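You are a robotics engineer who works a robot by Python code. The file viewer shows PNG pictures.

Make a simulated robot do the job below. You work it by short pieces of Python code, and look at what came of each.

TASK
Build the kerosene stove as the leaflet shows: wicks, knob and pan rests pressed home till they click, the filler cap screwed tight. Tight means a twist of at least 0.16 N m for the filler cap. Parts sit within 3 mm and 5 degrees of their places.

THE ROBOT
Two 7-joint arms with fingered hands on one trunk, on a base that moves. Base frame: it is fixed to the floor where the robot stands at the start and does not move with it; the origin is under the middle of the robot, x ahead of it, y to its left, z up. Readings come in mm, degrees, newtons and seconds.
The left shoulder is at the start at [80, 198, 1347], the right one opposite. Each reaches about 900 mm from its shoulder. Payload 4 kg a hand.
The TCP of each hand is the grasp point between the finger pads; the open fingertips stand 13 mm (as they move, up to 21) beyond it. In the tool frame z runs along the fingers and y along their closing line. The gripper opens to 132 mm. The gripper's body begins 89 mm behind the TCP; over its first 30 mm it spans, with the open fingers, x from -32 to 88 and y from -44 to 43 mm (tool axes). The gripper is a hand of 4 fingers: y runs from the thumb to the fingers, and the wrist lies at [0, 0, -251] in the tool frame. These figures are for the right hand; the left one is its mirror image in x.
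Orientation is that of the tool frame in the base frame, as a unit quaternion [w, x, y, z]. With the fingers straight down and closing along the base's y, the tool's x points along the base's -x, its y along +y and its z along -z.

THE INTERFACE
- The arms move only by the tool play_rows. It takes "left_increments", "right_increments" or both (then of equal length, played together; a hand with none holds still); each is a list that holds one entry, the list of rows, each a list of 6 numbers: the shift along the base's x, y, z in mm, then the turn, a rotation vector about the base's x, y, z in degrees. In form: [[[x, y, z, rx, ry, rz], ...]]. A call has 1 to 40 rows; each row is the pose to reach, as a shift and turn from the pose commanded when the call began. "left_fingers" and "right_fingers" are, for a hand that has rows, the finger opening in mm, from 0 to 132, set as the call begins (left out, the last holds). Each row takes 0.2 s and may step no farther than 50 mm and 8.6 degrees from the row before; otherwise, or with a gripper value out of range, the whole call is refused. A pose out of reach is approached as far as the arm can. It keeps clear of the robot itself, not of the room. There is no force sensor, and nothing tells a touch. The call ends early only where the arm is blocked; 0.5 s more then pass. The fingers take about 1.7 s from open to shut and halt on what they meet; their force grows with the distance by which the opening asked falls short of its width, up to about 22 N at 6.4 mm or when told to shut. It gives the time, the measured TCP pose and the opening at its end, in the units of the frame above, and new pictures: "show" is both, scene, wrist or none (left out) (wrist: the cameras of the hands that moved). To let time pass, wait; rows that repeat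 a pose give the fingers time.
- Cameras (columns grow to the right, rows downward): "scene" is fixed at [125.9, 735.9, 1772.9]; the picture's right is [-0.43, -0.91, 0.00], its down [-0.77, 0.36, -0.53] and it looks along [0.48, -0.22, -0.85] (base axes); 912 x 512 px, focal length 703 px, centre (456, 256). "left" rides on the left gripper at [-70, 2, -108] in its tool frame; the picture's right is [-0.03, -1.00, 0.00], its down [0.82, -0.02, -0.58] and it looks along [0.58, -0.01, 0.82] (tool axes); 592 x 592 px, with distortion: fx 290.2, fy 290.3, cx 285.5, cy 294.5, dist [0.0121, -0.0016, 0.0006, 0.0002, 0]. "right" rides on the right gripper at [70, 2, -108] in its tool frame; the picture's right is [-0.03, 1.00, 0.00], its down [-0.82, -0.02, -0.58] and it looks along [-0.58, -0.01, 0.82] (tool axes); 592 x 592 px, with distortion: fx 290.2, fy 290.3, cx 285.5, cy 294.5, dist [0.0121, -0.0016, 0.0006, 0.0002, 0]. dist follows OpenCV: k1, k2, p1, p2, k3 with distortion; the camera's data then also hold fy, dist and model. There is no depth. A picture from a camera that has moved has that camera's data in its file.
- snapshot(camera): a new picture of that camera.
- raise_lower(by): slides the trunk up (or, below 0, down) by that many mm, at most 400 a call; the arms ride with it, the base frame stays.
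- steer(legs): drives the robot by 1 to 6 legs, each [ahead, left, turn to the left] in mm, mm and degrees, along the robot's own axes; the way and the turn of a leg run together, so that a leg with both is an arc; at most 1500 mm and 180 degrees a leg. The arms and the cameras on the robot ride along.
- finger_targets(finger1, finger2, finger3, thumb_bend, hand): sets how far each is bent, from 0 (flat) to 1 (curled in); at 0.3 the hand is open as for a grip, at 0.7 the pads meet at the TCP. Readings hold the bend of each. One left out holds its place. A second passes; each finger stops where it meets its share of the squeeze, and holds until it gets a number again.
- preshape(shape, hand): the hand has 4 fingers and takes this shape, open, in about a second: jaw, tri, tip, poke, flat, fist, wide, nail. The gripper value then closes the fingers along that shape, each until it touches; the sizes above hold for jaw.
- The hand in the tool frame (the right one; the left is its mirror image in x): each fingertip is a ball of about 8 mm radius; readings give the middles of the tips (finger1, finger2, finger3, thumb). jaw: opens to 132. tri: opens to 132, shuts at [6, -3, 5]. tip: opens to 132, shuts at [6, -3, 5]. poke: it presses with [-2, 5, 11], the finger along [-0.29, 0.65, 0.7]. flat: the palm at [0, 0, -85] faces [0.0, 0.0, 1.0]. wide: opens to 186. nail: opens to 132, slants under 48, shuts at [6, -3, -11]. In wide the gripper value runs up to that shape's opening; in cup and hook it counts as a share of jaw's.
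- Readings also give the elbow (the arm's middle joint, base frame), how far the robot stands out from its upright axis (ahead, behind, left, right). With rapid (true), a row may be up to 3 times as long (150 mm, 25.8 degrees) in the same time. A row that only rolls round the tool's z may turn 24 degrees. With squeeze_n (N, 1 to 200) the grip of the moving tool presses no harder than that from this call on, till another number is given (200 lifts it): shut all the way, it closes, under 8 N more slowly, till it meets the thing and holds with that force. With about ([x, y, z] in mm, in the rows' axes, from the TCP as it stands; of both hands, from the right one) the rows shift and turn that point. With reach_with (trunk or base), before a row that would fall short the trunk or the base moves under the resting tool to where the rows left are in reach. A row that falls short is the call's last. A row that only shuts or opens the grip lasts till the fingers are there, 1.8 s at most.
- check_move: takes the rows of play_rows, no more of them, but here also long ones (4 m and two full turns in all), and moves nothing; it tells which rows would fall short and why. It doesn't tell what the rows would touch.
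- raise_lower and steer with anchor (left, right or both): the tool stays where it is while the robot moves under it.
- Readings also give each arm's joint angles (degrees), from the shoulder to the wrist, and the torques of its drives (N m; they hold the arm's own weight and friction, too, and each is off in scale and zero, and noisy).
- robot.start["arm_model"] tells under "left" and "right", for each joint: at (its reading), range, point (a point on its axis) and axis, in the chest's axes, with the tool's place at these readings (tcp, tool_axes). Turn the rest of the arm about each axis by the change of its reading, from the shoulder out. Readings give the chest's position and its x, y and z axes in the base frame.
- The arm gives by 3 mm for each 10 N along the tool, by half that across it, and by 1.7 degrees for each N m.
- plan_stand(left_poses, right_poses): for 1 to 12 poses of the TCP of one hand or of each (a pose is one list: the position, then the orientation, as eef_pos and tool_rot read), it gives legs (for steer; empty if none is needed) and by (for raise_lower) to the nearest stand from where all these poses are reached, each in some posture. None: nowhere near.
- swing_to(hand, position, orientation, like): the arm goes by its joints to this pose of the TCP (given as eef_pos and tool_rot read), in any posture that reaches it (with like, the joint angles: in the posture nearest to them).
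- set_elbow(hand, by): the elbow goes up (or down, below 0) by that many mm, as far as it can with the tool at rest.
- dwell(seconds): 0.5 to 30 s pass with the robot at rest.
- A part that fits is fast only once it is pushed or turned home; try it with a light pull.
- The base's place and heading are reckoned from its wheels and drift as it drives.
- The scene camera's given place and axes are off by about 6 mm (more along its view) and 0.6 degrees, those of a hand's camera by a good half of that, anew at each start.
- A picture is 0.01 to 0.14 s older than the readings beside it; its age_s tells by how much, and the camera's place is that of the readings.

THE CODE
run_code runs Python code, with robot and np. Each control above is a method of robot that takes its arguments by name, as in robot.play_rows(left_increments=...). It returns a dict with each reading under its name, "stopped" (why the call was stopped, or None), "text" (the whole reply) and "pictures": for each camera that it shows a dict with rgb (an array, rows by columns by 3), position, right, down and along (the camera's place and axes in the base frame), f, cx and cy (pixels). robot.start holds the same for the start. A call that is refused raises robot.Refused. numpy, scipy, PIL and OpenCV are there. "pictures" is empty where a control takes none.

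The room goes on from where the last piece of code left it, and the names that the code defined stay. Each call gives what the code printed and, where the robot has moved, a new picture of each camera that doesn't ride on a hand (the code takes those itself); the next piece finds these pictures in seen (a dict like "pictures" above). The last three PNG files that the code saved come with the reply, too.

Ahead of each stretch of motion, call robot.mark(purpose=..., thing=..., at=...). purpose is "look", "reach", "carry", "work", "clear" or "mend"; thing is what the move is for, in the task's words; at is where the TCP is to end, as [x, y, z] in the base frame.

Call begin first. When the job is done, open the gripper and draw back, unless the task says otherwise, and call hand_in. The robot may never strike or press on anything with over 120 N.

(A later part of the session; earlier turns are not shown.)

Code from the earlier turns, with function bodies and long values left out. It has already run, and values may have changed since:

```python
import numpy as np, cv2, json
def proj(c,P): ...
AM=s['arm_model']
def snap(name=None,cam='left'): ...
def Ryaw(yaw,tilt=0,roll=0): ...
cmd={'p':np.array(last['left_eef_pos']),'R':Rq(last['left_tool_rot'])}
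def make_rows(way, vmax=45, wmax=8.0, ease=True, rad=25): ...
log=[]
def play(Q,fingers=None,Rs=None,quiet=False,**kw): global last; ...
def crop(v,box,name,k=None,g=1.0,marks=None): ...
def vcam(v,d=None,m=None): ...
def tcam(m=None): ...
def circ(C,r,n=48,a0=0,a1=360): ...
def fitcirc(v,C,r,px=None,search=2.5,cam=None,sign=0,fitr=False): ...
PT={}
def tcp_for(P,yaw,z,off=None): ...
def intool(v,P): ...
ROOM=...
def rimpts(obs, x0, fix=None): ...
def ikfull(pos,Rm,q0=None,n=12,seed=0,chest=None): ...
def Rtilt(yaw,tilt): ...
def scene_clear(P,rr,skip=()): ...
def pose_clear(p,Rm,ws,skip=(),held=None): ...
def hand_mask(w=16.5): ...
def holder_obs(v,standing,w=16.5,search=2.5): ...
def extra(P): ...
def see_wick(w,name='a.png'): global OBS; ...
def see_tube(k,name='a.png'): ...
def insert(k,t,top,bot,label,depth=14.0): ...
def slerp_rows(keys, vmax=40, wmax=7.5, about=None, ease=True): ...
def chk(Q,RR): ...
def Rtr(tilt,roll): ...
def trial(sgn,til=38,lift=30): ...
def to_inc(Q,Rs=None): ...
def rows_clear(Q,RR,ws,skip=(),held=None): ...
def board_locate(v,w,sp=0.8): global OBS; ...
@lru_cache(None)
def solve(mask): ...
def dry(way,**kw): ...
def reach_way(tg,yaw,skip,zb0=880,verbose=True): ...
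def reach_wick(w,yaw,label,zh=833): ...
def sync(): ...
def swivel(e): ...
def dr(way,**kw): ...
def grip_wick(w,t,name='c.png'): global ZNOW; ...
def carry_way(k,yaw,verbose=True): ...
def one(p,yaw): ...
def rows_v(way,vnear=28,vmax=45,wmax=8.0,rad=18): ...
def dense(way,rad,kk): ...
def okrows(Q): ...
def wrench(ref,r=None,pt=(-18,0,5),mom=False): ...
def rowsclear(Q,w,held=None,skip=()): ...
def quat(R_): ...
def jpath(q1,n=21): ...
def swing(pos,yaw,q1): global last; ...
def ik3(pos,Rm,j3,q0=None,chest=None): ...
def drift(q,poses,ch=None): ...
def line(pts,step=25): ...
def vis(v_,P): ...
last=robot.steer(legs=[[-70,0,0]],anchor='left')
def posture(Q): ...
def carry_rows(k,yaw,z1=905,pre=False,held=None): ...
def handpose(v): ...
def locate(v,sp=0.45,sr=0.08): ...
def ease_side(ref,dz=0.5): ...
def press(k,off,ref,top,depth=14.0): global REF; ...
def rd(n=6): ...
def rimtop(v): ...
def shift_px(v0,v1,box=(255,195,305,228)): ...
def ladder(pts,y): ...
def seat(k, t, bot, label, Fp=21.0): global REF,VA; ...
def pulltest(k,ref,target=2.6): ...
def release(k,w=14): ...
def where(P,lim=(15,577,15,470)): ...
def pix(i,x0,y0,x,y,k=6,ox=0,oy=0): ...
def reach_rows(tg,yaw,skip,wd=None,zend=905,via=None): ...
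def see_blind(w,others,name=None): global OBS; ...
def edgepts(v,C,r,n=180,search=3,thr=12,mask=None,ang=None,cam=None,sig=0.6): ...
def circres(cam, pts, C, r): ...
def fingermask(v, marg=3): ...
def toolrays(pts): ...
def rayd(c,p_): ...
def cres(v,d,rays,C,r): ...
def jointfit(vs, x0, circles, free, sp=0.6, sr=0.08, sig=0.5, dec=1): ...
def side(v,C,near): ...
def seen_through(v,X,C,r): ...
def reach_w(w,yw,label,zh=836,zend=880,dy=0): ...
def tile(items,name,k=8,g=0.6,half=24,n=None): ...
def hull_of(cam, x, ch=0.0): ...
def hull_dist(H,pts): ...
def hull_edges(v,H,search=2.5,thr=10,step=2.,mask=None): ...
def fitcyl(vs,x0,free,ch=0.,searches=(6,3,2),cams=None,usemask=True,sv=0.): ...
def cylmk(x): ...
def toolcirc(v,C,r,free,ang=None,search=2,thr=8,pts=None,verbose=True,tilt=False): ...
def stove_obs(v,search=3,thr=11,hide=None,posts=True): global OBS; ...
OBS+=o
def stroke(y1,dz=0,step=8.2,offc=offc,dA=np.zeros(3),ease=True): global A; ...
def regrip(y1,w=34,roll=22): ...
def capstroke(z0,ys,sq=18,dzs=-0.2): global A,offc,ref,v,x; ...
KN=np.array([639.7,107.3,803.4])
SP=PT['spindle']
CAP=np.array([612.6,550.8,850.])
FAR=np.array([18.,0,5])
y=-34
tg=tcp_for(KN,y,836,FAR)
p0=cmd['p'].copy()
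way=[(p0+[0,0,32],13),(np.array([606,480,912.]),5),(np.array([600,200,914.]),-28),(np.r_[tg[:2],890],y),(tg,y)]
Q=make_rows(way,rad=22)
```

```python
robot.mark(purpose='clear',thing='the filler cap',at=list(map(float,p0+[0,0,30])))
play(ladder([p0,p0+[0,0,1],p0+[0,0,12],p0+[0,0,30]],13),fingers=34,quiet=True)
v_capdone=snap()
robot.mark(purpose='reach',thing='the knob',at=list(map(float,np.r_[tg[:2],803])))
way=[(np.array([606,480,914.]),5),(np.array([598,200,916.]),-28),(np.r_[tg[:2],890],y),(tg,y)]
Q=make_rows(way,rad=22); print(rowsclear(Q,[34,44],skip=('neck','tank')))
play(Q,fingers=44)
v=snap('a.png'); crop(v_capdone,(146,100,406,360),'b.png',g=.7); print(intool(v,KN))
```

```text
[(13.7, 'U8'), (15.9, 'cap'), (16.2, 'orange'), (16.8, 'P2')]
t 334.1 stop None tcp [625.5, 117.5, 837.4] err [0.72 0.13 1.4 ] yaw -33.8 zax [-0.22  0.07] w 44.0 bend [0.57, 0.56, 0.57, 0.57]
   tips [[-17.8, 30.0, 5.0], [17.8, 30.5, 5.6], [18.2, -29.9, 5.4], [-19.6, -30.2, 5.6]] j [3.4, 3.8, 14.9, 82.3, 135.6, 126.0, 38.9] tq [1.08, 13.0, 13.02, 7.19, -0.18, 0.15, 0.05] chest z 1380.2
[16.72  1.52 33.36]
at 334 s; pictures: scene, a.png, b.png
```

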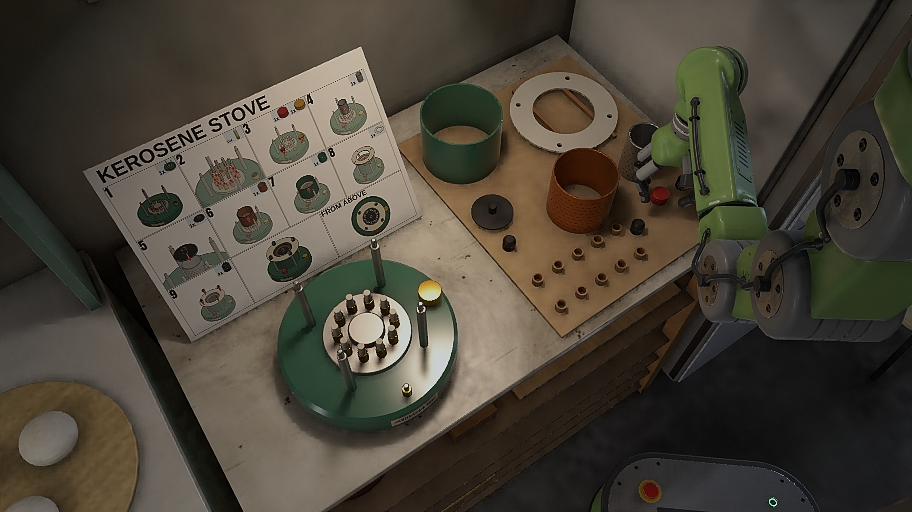

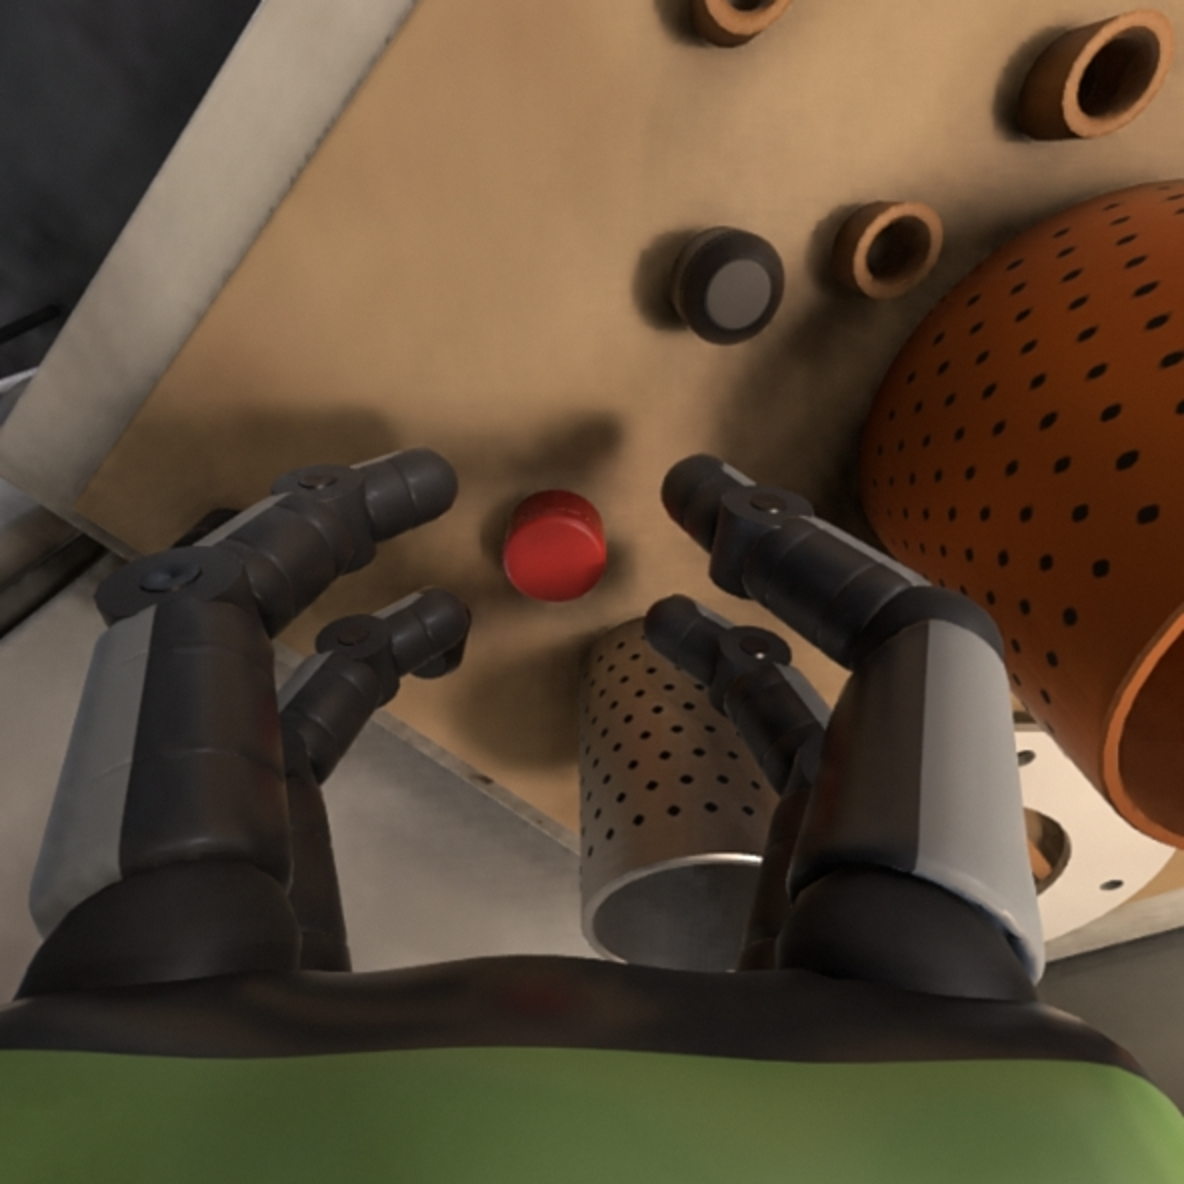

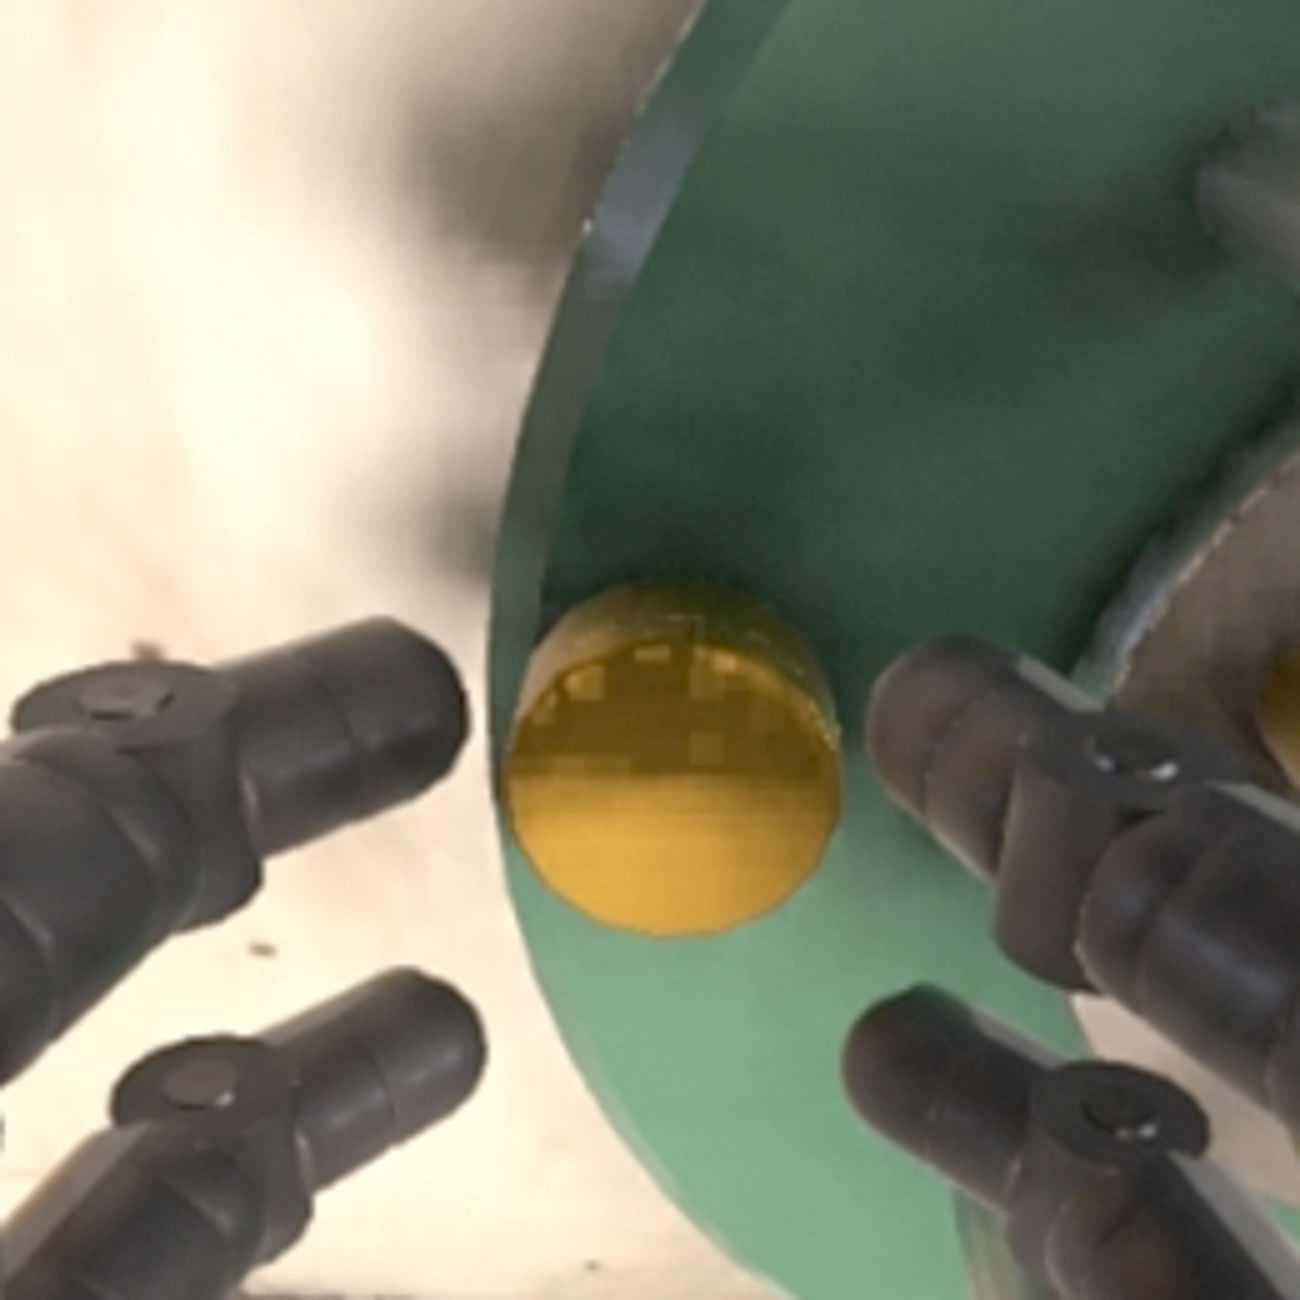

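```python
v_kn=v
ob,mk=holder_obs(v,[],44,3); OBS=[o for o in OBS if o[0]!=v['id']]+ob
c,rr,P,scv=fitcirc(v,PT['rest1'],6.8,search=4); print(rr,scv); OBS.append((v['id'],'rest1',c,.5)); mk.append(P)
locate(v); print(v['d'],[o[1] for o in OBS if o[0]==v['id']])
xk=fitcyl([v],[639.7,107.3,14.8,786.4,803.4],[1,1,0,0,0],ch=1.0)
xk2=fitcyl([v],xk,[1,1,1,0,1],ch=1.0,searches=(2,))
print(intool(v,np.r_[xk[:2],803.4]))
crop(v,(236,226,316,316),'a.png',g=.7,marks=[proj(vcam(v),m) for m in cylmk(xk)])
crop(v,(300,0,592,200),'b.png',g=.7,marks=mk)
```

```text
6.8 9.732628439384342
locate [-0.82 -0.04  0.26  0.03  0.02  0.05] [('h8', [0.1, -0.2]), ('h9', [-0.2, 0.2]), ('rest1', [0.1, -0.1])] pose-cmd [1.17 0.46 1.07]
[-0.82 -0.04  0.26  0.03  0.02  0.05] ['h8', 'h9', 'rest1']
[639.91 106.7   14.8  786.4  803.4 ] n [81] med [0.24]
[639.95 106.59  15.01 786.4  803.26] n [80] med [0.13]
[17.9   1.44 33.61]
at 334 s; pictures: a.png, b.png
```

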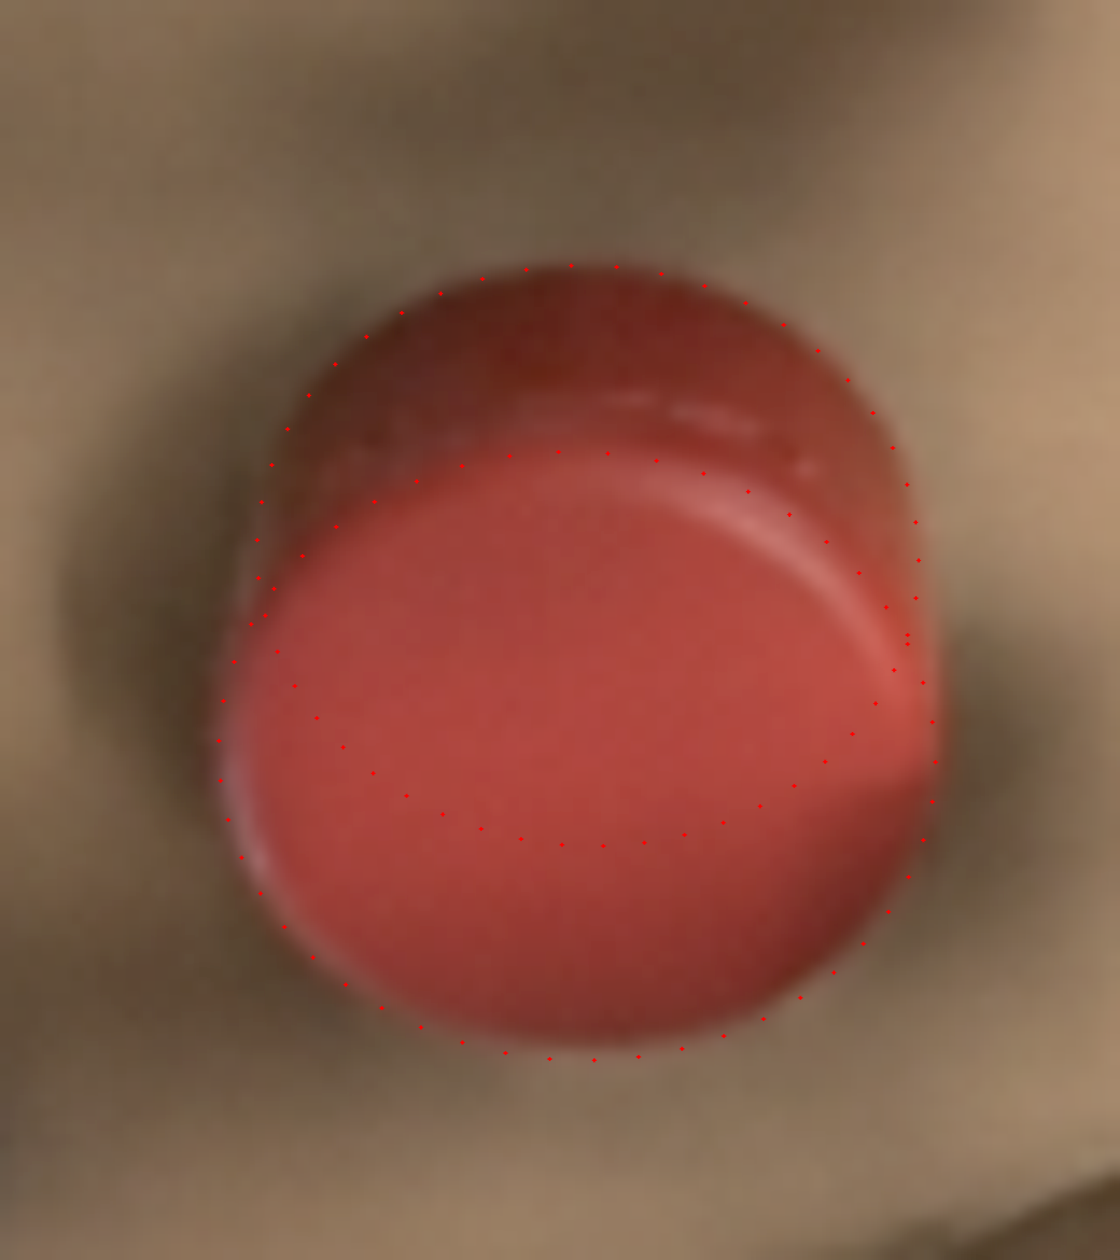

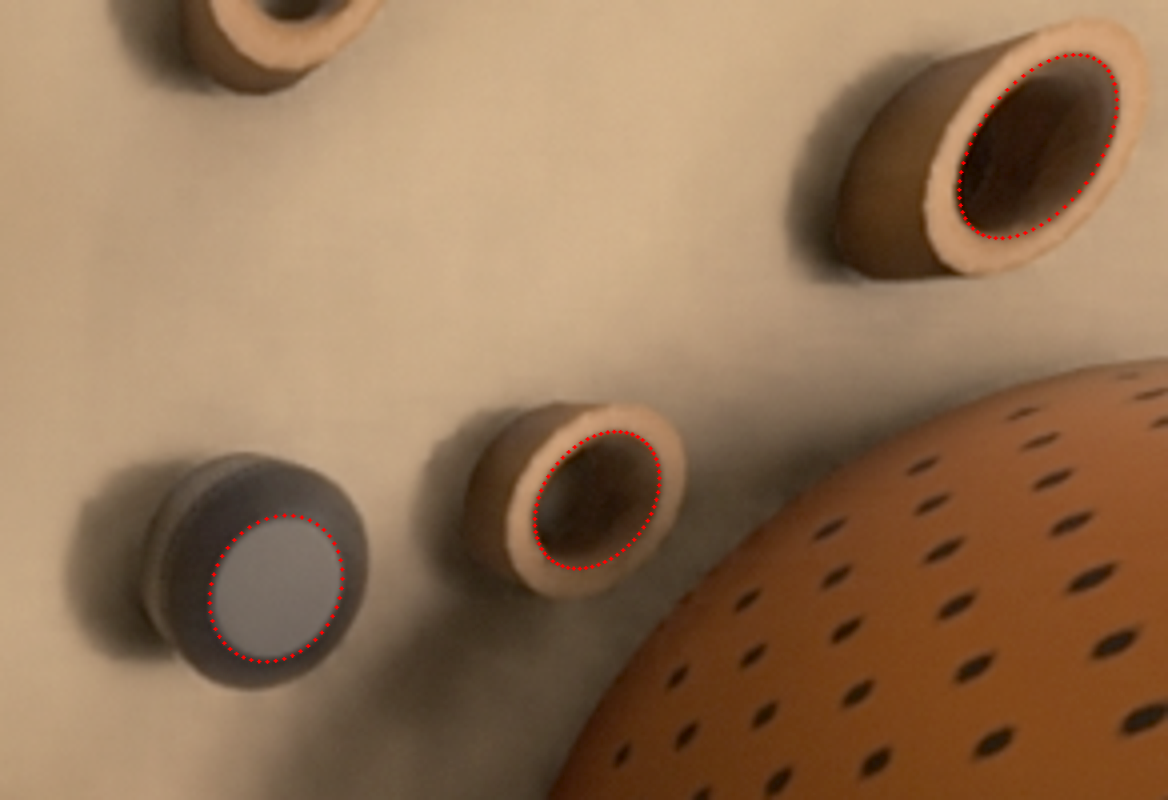

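```python
p=cmd['p']+Ryaw(y).apply([0,1.4,0]); 
play(ladder([p+[0,0,-12],p+[0,0,-26],p+[0,0,-32],p+[0,0,-34]],y),fingers=40,quiet=True)
v=snap(); xk=fitcyl([v],[639.95,106.6,15,786.4,803.3],[1,1,0,0,0],ch=1.0); t_=intool(v,np.r_[xk[:2],803.4]); print(t_)
v_kn2=v
if abs(t_[0]-18)<1.3 and abs(t_[1])<1.5:
    play(ladder([cmd['p']],y),fingers=19,squeeze_n=200)
v=snap(); crop(v,(196,220,356,380),'a.png',g=.7)
```

```text
[640.27 106.94  15.   786.4  803.3 ] n [91] med [0.16]
[18.44 -0.17 -0.53]
t 336.2 stop None tcp [622.5, 116.3, 801.8] err [-1.49  0.1  -0.2 ] yaw -33.8 zax [-0.22  0.07] w 23.0 bend [0.71, 0.63, 0.63, 0.64]
   tips [[-18.7, 8.3, -0.3], [17.7, 20.2, 5.3], [17.5, -20.6, 4.8], [-19.3, -12.3, 2.1]] j [3.2, 5.5, 10.7, 78.9, 140.9, 117.0, 44.4] tq [0.92, 13.55, 12.05, 6.23, -0.1, -0.06, 0.17] chest z 1380.2
at 336 s; pictures: scene, a.png
```

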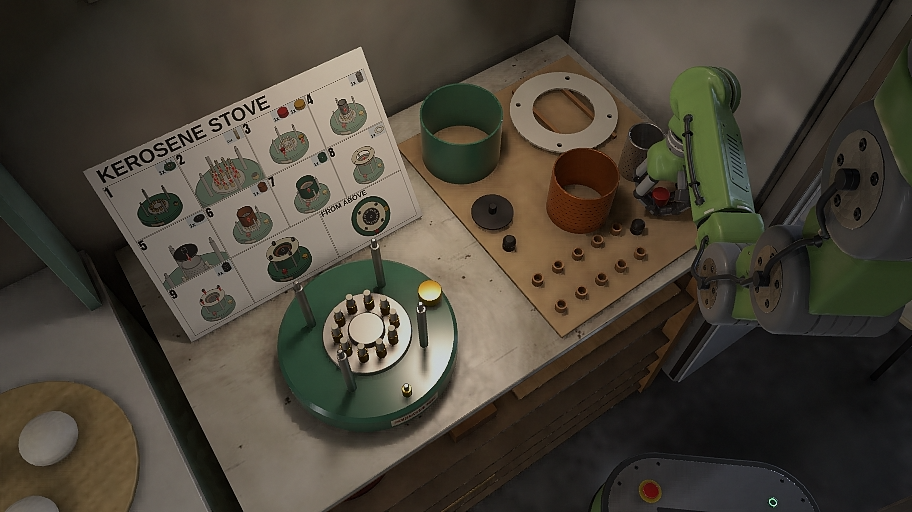

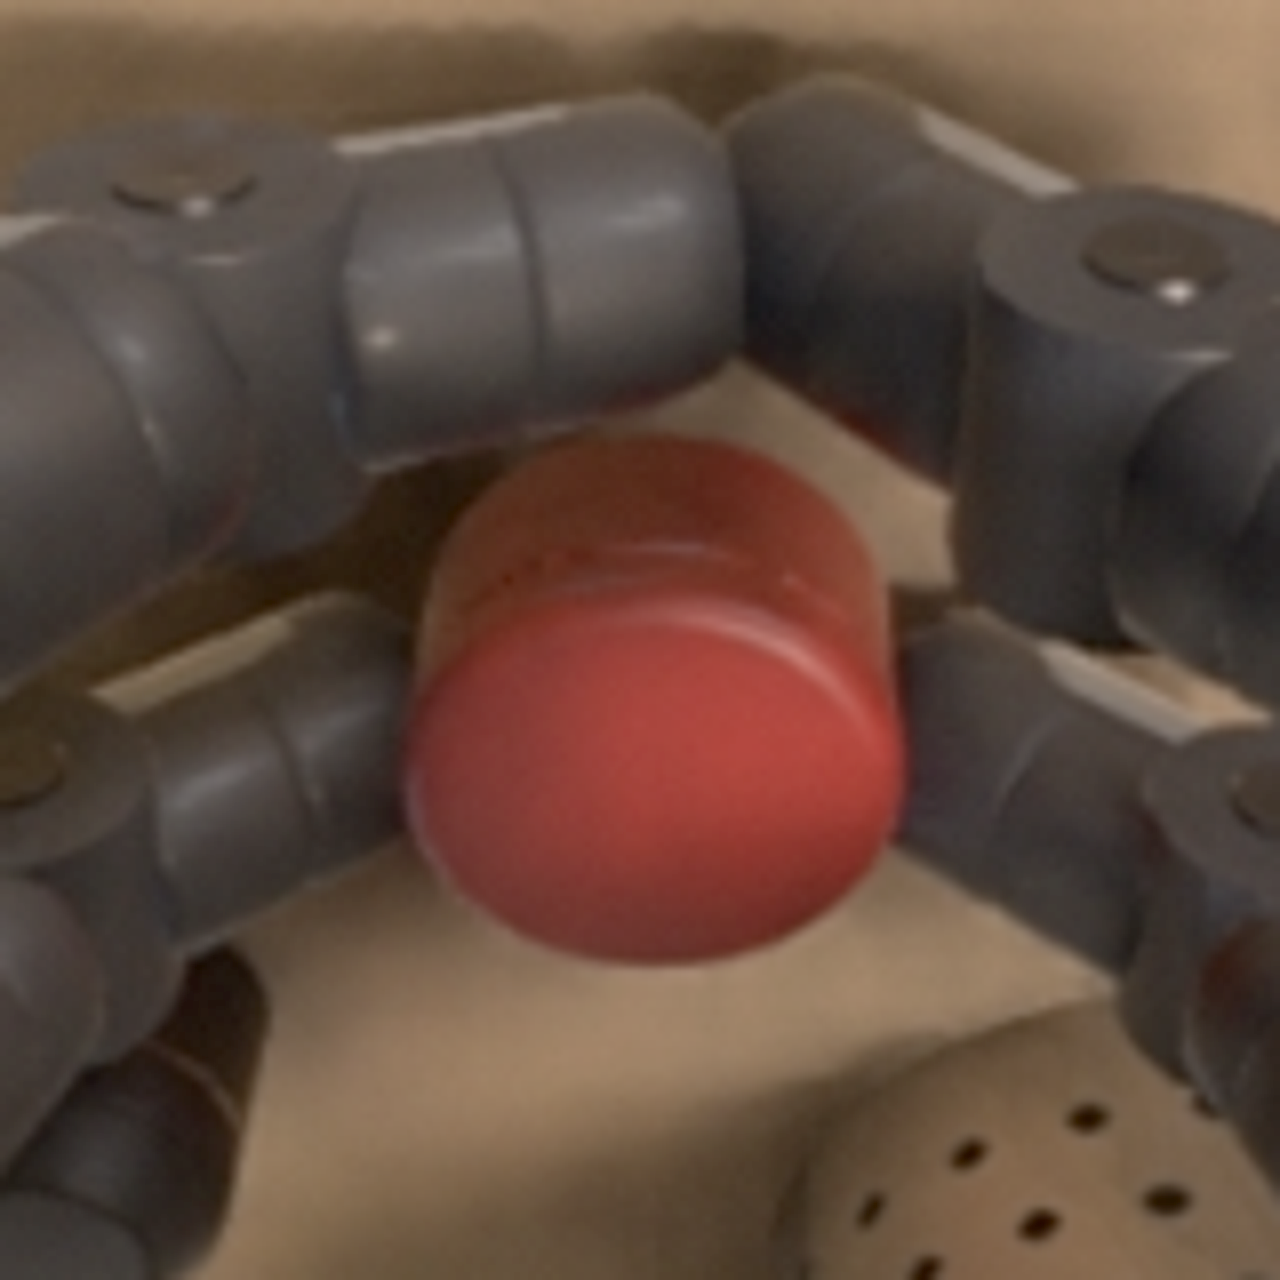

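```python
def incyl(v,x0,free=(1,1,0,0,0),ch=1.0,h=None):
    # cylinder in the tool frame; x0=[x,y,r,z_bottom,z_top] (tool z down)
    return fitcyl([v],x0,free,ch=ch,cams=[tcam()])
v_kn3=v; xk=fitcyl([v],[640.2,106.9,15,786.4,803.3],[1,1,0,0,0],ch=1.0); KT=intool(v,np.r_[xk[:2],803.3]); print(KT)
x,E=toolcirc(v,KT+[0,0,.5],14.6,[1,1,0,0],ang=[(-80,80)])
x,E=toolcirc(v,KT+[0,0,16.9],15,[1,1,0,0],ang=[(130,230)])
ROOM.pop('knob',None); ROOM['rest1']=(PT['rest1'],10.5,810.5)
heldk=np.array([[18+9*np.cos(a),9*np.sin(a),z_,6] for a in np.linspace(0,6.28,12) for z_ in (5,10.5)])
for ys in (-34,-15,5):
    tg=tcp_for(SP,ys,905,[KT[0],KT[1],0]); p0=cmd['p'].copy()
    way=[(np.r_[p0[:2],850],y),(np.array([570,190,895.]),y),(np.array([500,450,905.]),(y+ys)/2),(np.r_[tg[0]-6,590,905],ys),(tg,ys)]
    Q=make_rows(way,rad=30); print(ys,len(Q),rowsclear(Q,[4,26],held=heldk),okrows(Q),posture(np.vstack([Q,np.r_[tg[:2],860,ys]])))
```

```text
[638.58 107.07  15.   786.4  803.3 ] n [63] med [0.2]
[17.36  0.44 -1.38]
[17.5   0.34 -0.88 14.6   0.    0.  ] n 81 med 0.12
[17.25  0.6  15.52 15.    0.    0.  ] n 41 med 0.09
-34 16 [(14.8, 'rest2'), (14.9, 'P2'), (15.8, 'rest1'), (17.1, 'P1')] ok zone j1-3 [ 51. -31.  39.] | j4 min 74 j6 max 148 j7 -56..41 | end [ 90.  -3.  31.  74. 134. 128. -49.]
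-15 16 [(14.8, 'rest2'), (15.8, 'rest1'), (17.2, 'gray'), (19.8, 'P1')] ok zone j1-3 [ 51. -30.  37.] | j4 min 78 j6 max 148 j7 -39..42 | end [ 89.  -3.  28.  78. 133. 130. -31.]
5 16 [(14.8, 'rest2'), (15.8, 'rest1'), (17.2, 'gray'), (21.2, 'orange')] ok zone j1-3 [ 50. -30.  36.] | j4 min 81 j6 max 148 j7 -20..42 | end [ 89.  -2.  24.  82. 132. 131. -11.]
at 336 s; pictures: scene
```

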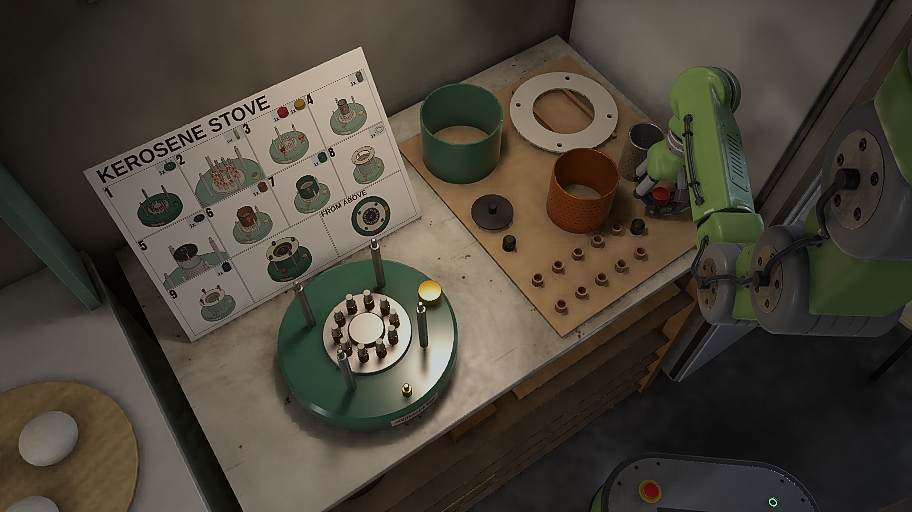

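```python
ys=-5; KT=np.array([17.4,.45,-1.3]); tg=tcp_for(SP,ys,893,KT)+[-1.0,0,0]; p0=cmd['p'].copy()
way=[(np.r_[p0[:2],845],y),(np.array([575,190,885.]),y),(np.array([535,430,890.]),-20),(np.r_[tg[0]-2,570,893],ys),(tg,ys)]
Q=make_rows(way,rad=30,vmax=42); print(len(Q),rowsclear(Q,[4,26],held=heldk),okrows(Q),posture(np.vstack([Q,np.r_[tg[:2],860,ys]])))
robot.mark(purpose='carry',thing='the knob',at=list(map(float,np.r_[tg[:2],861])))
play(Q); v=snap('a.png'); v_sp=v
mk=stove_obs(v); locate(v); print(intool(v,SP))
crop(v,(176,190,376,470),'b.png',g=.7,marks=mk+[(proj(vcam(v),circ(SP,2.8,24)),(0,255,0))])
```

```text
17 [(14.8, 'rest2'), (15.5, 'orange'), (15.8, 'rest1'), (17.2, 'gray')] ok zone j1-3 [ 46. -24.  32.] | j4 min 80 j6 max 144 j7 -27..42 | end [ 89.  -2.  26.  80. 132. 131. -21.]
t 341.0 stop None tcp [469.8, 644.0, 891.0] err [-0.01 -0.66 -2.  ] yaw -4.9 zax [0.35 0.1 ] w 18.9 bend [0.64, 0.63, 0.63, 0.64]
   tips [[-18.7, 16.6, 5.1], [17.8, 19.2, 5.4], [17.7, -18.6, 5.2], [-18.8, -16.5, 4.5]] j [89.7, -4.7, 32.4, 80.6, 127.6, 138.3, -26.7] tq [1.31, 12.57, 14.21, 6.73, -0.15, 0.04, 0.13] chest z 1380.4
locate [ 0.02  0.18 -0.05  0.    0.    0.01] [('T0', [-0.1, 0.0]), ('T5', [-0.1, 0.1]), ('T6', [0.1, -0.1]), ('T7', [-0.1, -0.1]), ('T8', [0.3, 0.1])] pose-cmd [ 1.29  0.6  -1.89]
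[16.97  1.15 34.1 ]
at 341 s; pictures: scene, a.png, b.png
```

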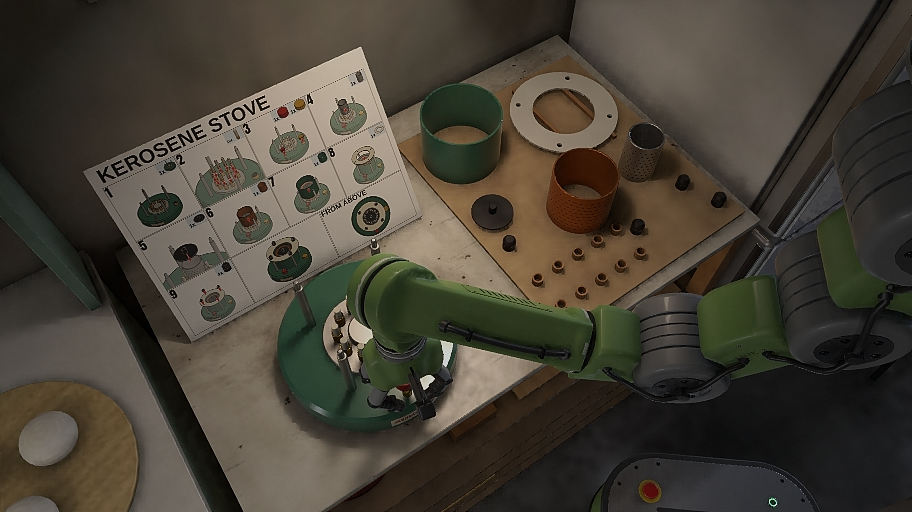

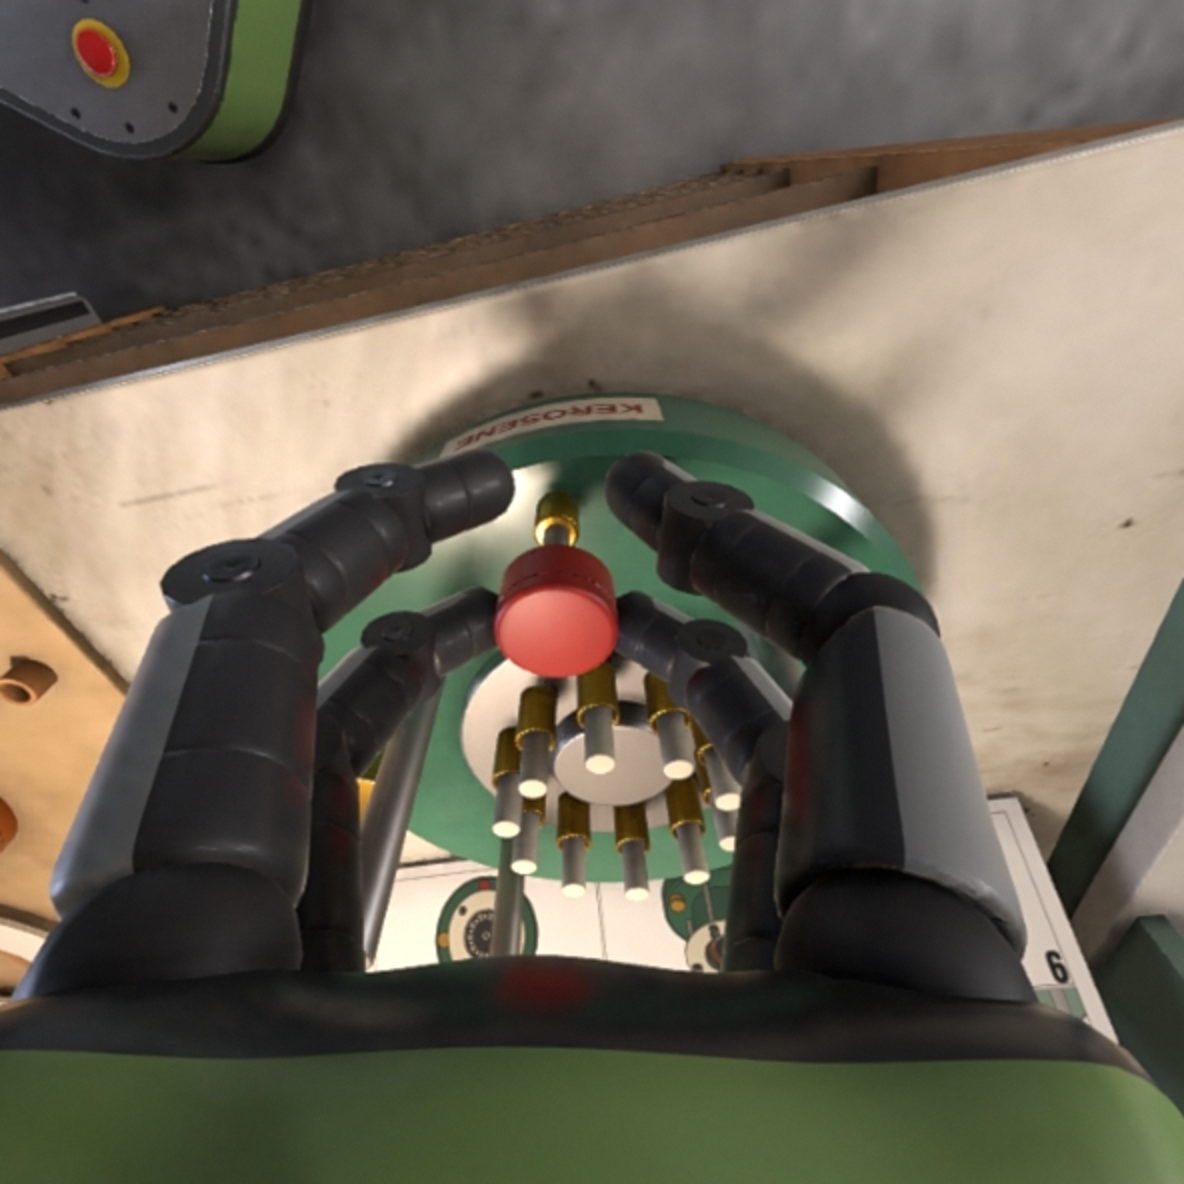

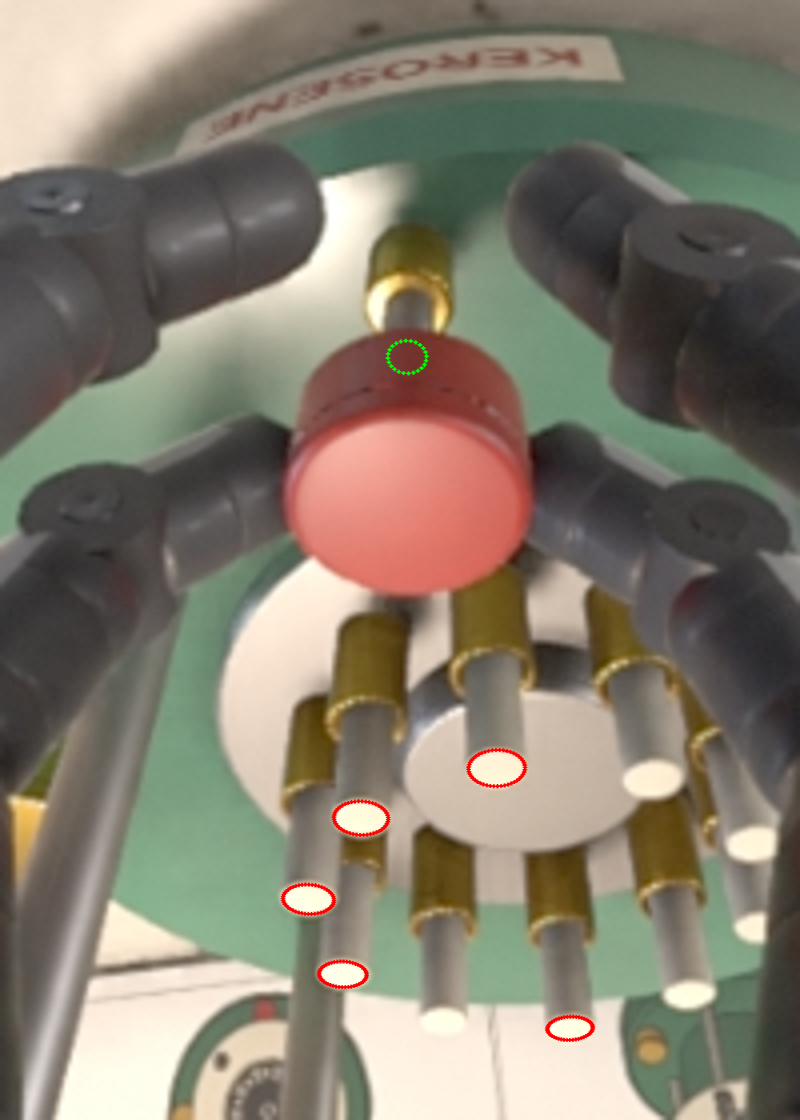

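```python
xt,E1=toolcirc(v,KT+[0,0,.5],14.6,[1,1,0,0],ang=[(-80,80)])
xt2,E1=toolcirc(v,KT+[0,0,.5],14.6,[1,1,1,0],ang=[(-100,100)])
xb,E2=toolcirc(v,KT+[0,0,16.9],15,[1,1,0,0],ang=[(130,230)])
b0=intool(v,np.r_[SP[:2],846]); xs,E3=toolcirc(v,b0,7,[1,1,0,0],ang=[(60,110),(250,300)],search=1.5); print(b0)
b1=intool(v,np.r_[SP[:2],829.5]); xs1,E4=toolcirc(v,b1,7,[1,1,0,0],ang=[(110,250)],search=1.5); print(b1)
crop(v,(236,236,322,346),'b.png',g=.7,marks=[E1,E2,E3,E4,(proj(tcam(),circ(b0,7,30)),(0,255,0)),(proj(tcam(),circ(b1,7,30)),(0,255,0)),(proj(tcam(),circ(b0,4,20)),(0,0,255))])
```

```text
[16.07  0.1  -0.8  14.6   0.    0.  ] n 81 med 0.22
[15.08  0.13 -1.8  14.6   0.    0.  ] n 101 med 0.19
[16.23  0.22 15.6  15.    0.    0.  ] n 51 med 0.09
[16.4   1.49 45.2   7.    0.    0.  ] n 20 med 0.43
[16.9   1.17 45.2 ]
[15.93  1.24 61.7   7.    0.    0.  ] n 59 med 0.12
[16.81  1.2  61.7 ]
at 341 s; pictures: b.png
```

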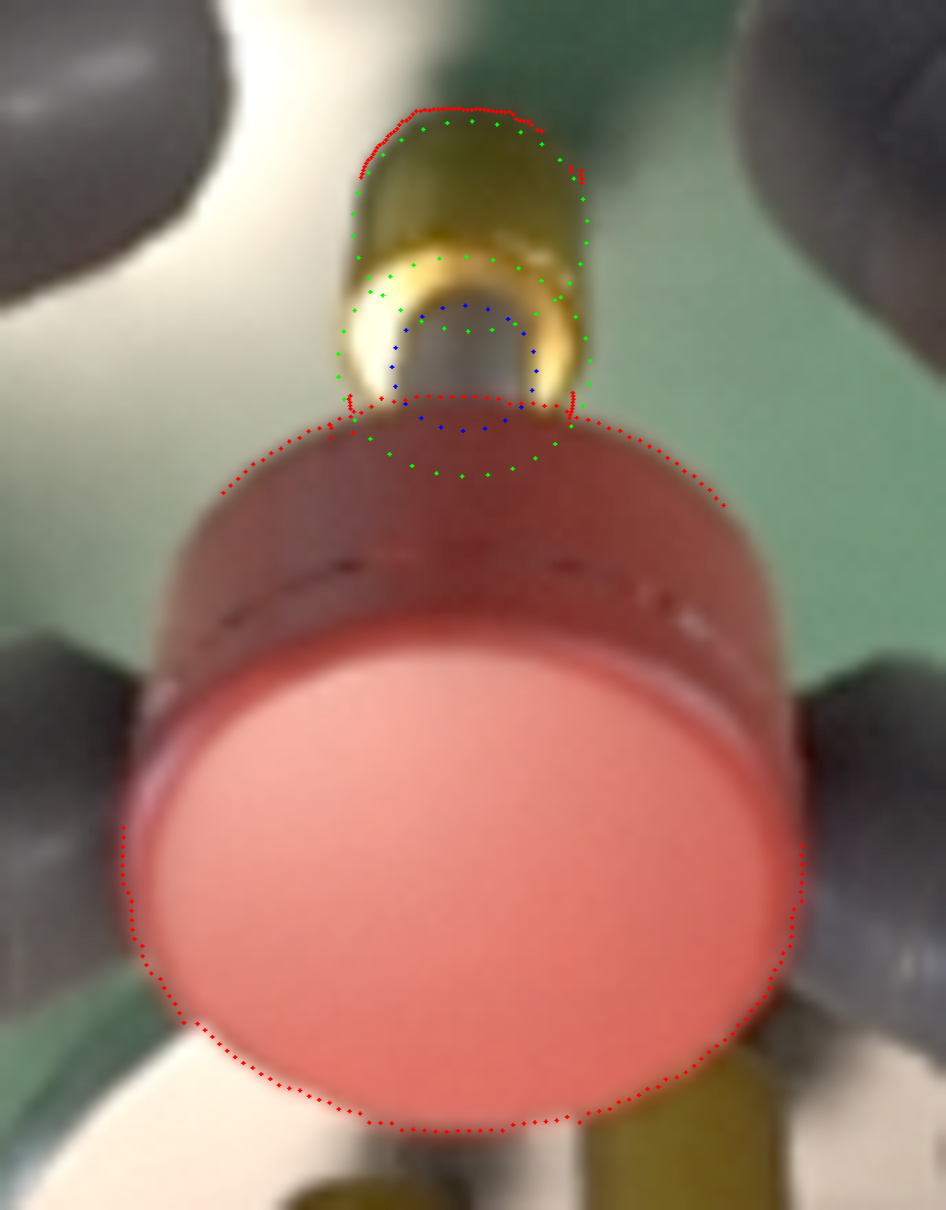

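```python
_=toolcirc(v_kn3,KT+[0,0,.5],14.6,[1,1,1,0],ang=[(-100,100)])
p=cmd['p']+Ryaw(ys).apply([0.4,1.1,0])
play(ladder([p+[0,0,-7],p+[0,0,-13],p+[0,0,-16]],ys),quiet=True); ref=log[-1]
v=snap(); mk=stove_obs(v); locate(v); print('spindle',intool(v,SP))
xt,E1=toolcirc(v,[16,0,-.8],14.6,[1,1,1,0],ang=[(-100,100)]); xb,E2=toolcirc(v,[16,0,15.6],15,[1,1,0,0],ang=[(130,230)])
crop(v,(236,236,322,346),'b.png',g=.7,marks=[E1,E2,(proj(tcam(),circ(intool(v,np.r_[SP[:2],829.5]),7,30)),(0,255,0))])
```

```text
[15.3   0.34 -3.11 14.6   0.    0.  ] n 101 med 0.16
locate [-0.43 -0.45 -0.46  0.    0.   -0.01] [('T0', [0.2, 0.1]), ('T5', [-0.3, -0.3]), ('T6', [-0.1, -0.3]), ('T7', [-0.3, -0.1]), ('T8', [0.4, 0.2]), ('T9', [-0.1, 0.1])] pose-cmd [ 1.59  0.46 -1.58]
spindle [16.42 -0.14 18.35]
[15.33  0.1  -1.41 14.6   0.    0.  ] n 99 med 0.17
[16.15  0.07 15.6  15.    0.    0.  ] n 48 med 0.07
at 342 s; pictures: scene, b.png
```

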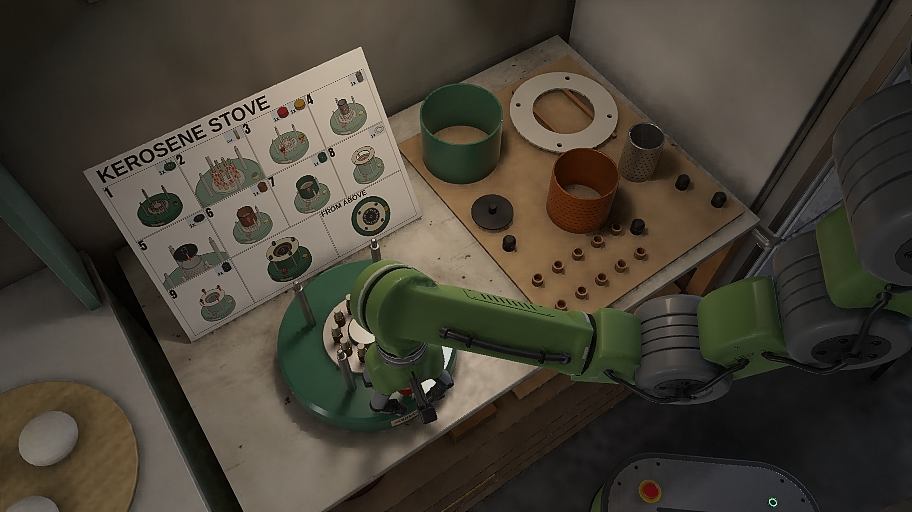

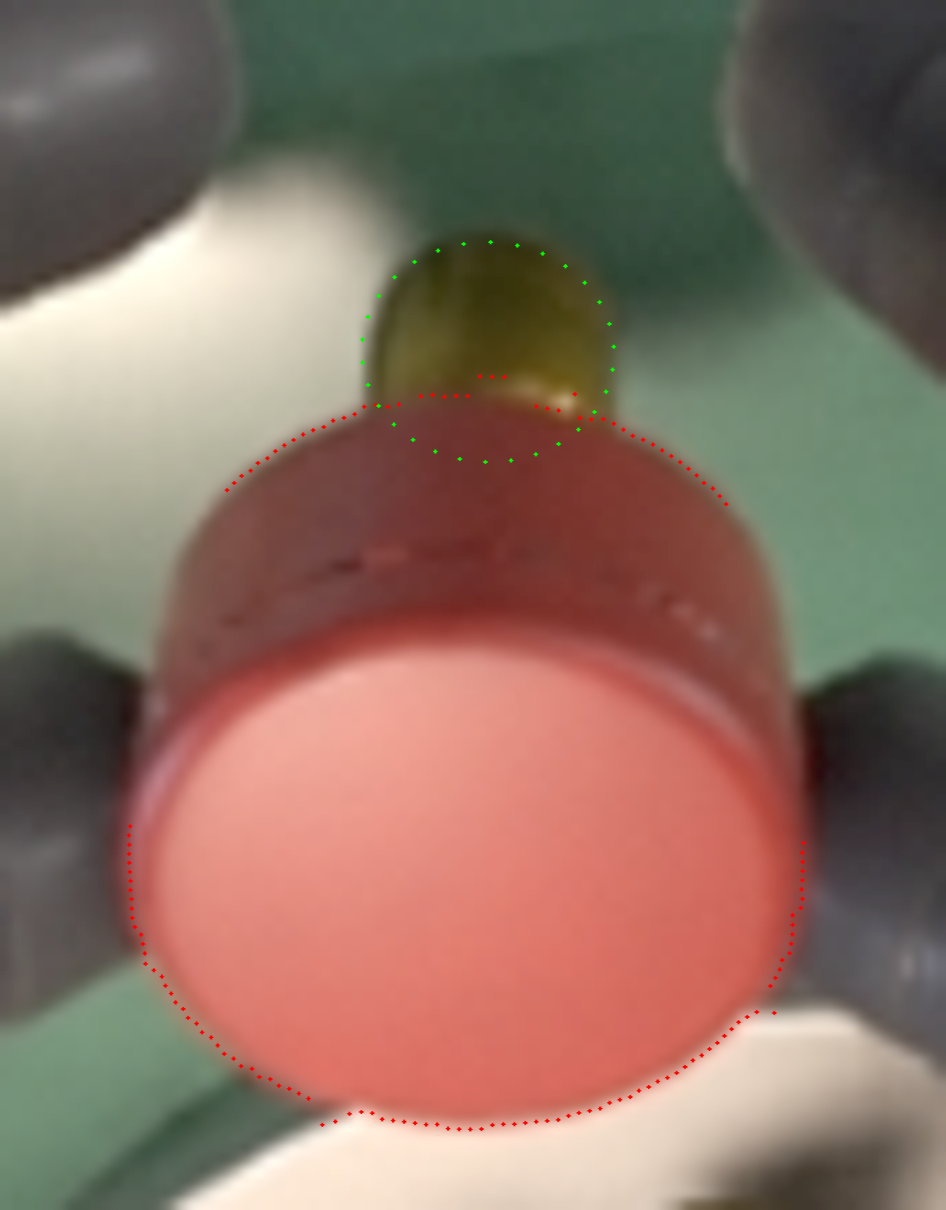

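```python
p=cmd['p']+Ryaw(ys).apply([-0.9,-0.2,0]); pk0=p.copy()
for dz in [-3.5,-7,-10,-12.5,-14.5]:
    play(ladder([p+[0,0,dz]],ys),quiet=True); W=wrench(ref,pt=(18,0,5))
    print(dz,last['left_eef_pos'],W,last['left_fingertips'][1:3])
    if W[2]>3.5 or np.hypot(W[0],W[1])>3.5: break
v=snap(); mk=stove_obs(v); locate(v); print('spindle',intool(v,SP))
xt,E1=toolcirc(v,[17.3,0,.5],14.6,[1,1,0,0],ang=[(-80,80)]); xb,E2=toolcirc(v,[17.3,0,17],15,[1,1,0,0],ang=[(130,230)])
crop(v,(236,236,322,346),'b.png',g=.7,marks=[E1,E2,(proj(tcam(),circ(intool(v,np.r_[SP[:2],829.5]),7,30)),(0,255,0))])
```

```text
-3.5 [467.8, 643.4, 873.3] [ 0.11 -0.28 -0.11] [[17.8, 19.2, 5.4], [17.7, -18.6, 5.2]]
-7 [468.2, 642.2, 870.9] [ 0.94 -1.19  6.78] [[17.9, 19.1, 5.2], [17.8, -19.6, 4.9]]
locate [-0.11  0.69 -0.23 -0.    0.    0.05] [('T5', [-0.0, -0.2]), ('T6', [0.1, -0.2]), ('T7', [-0.1, -0.1]), ('T8', [0.6, 0.3])] pose-cmd [1.04 0.09 1.34]
spindle [17.8  -0.27 14.32]
[17.79  0.04  0.5  14.6   0.    0.  ] n 77 med 0.30
[16.97  0.15 17.   15.    0.    0.  ] n 49 med 0.29
at 344 s; pictures: scene, b.png
```

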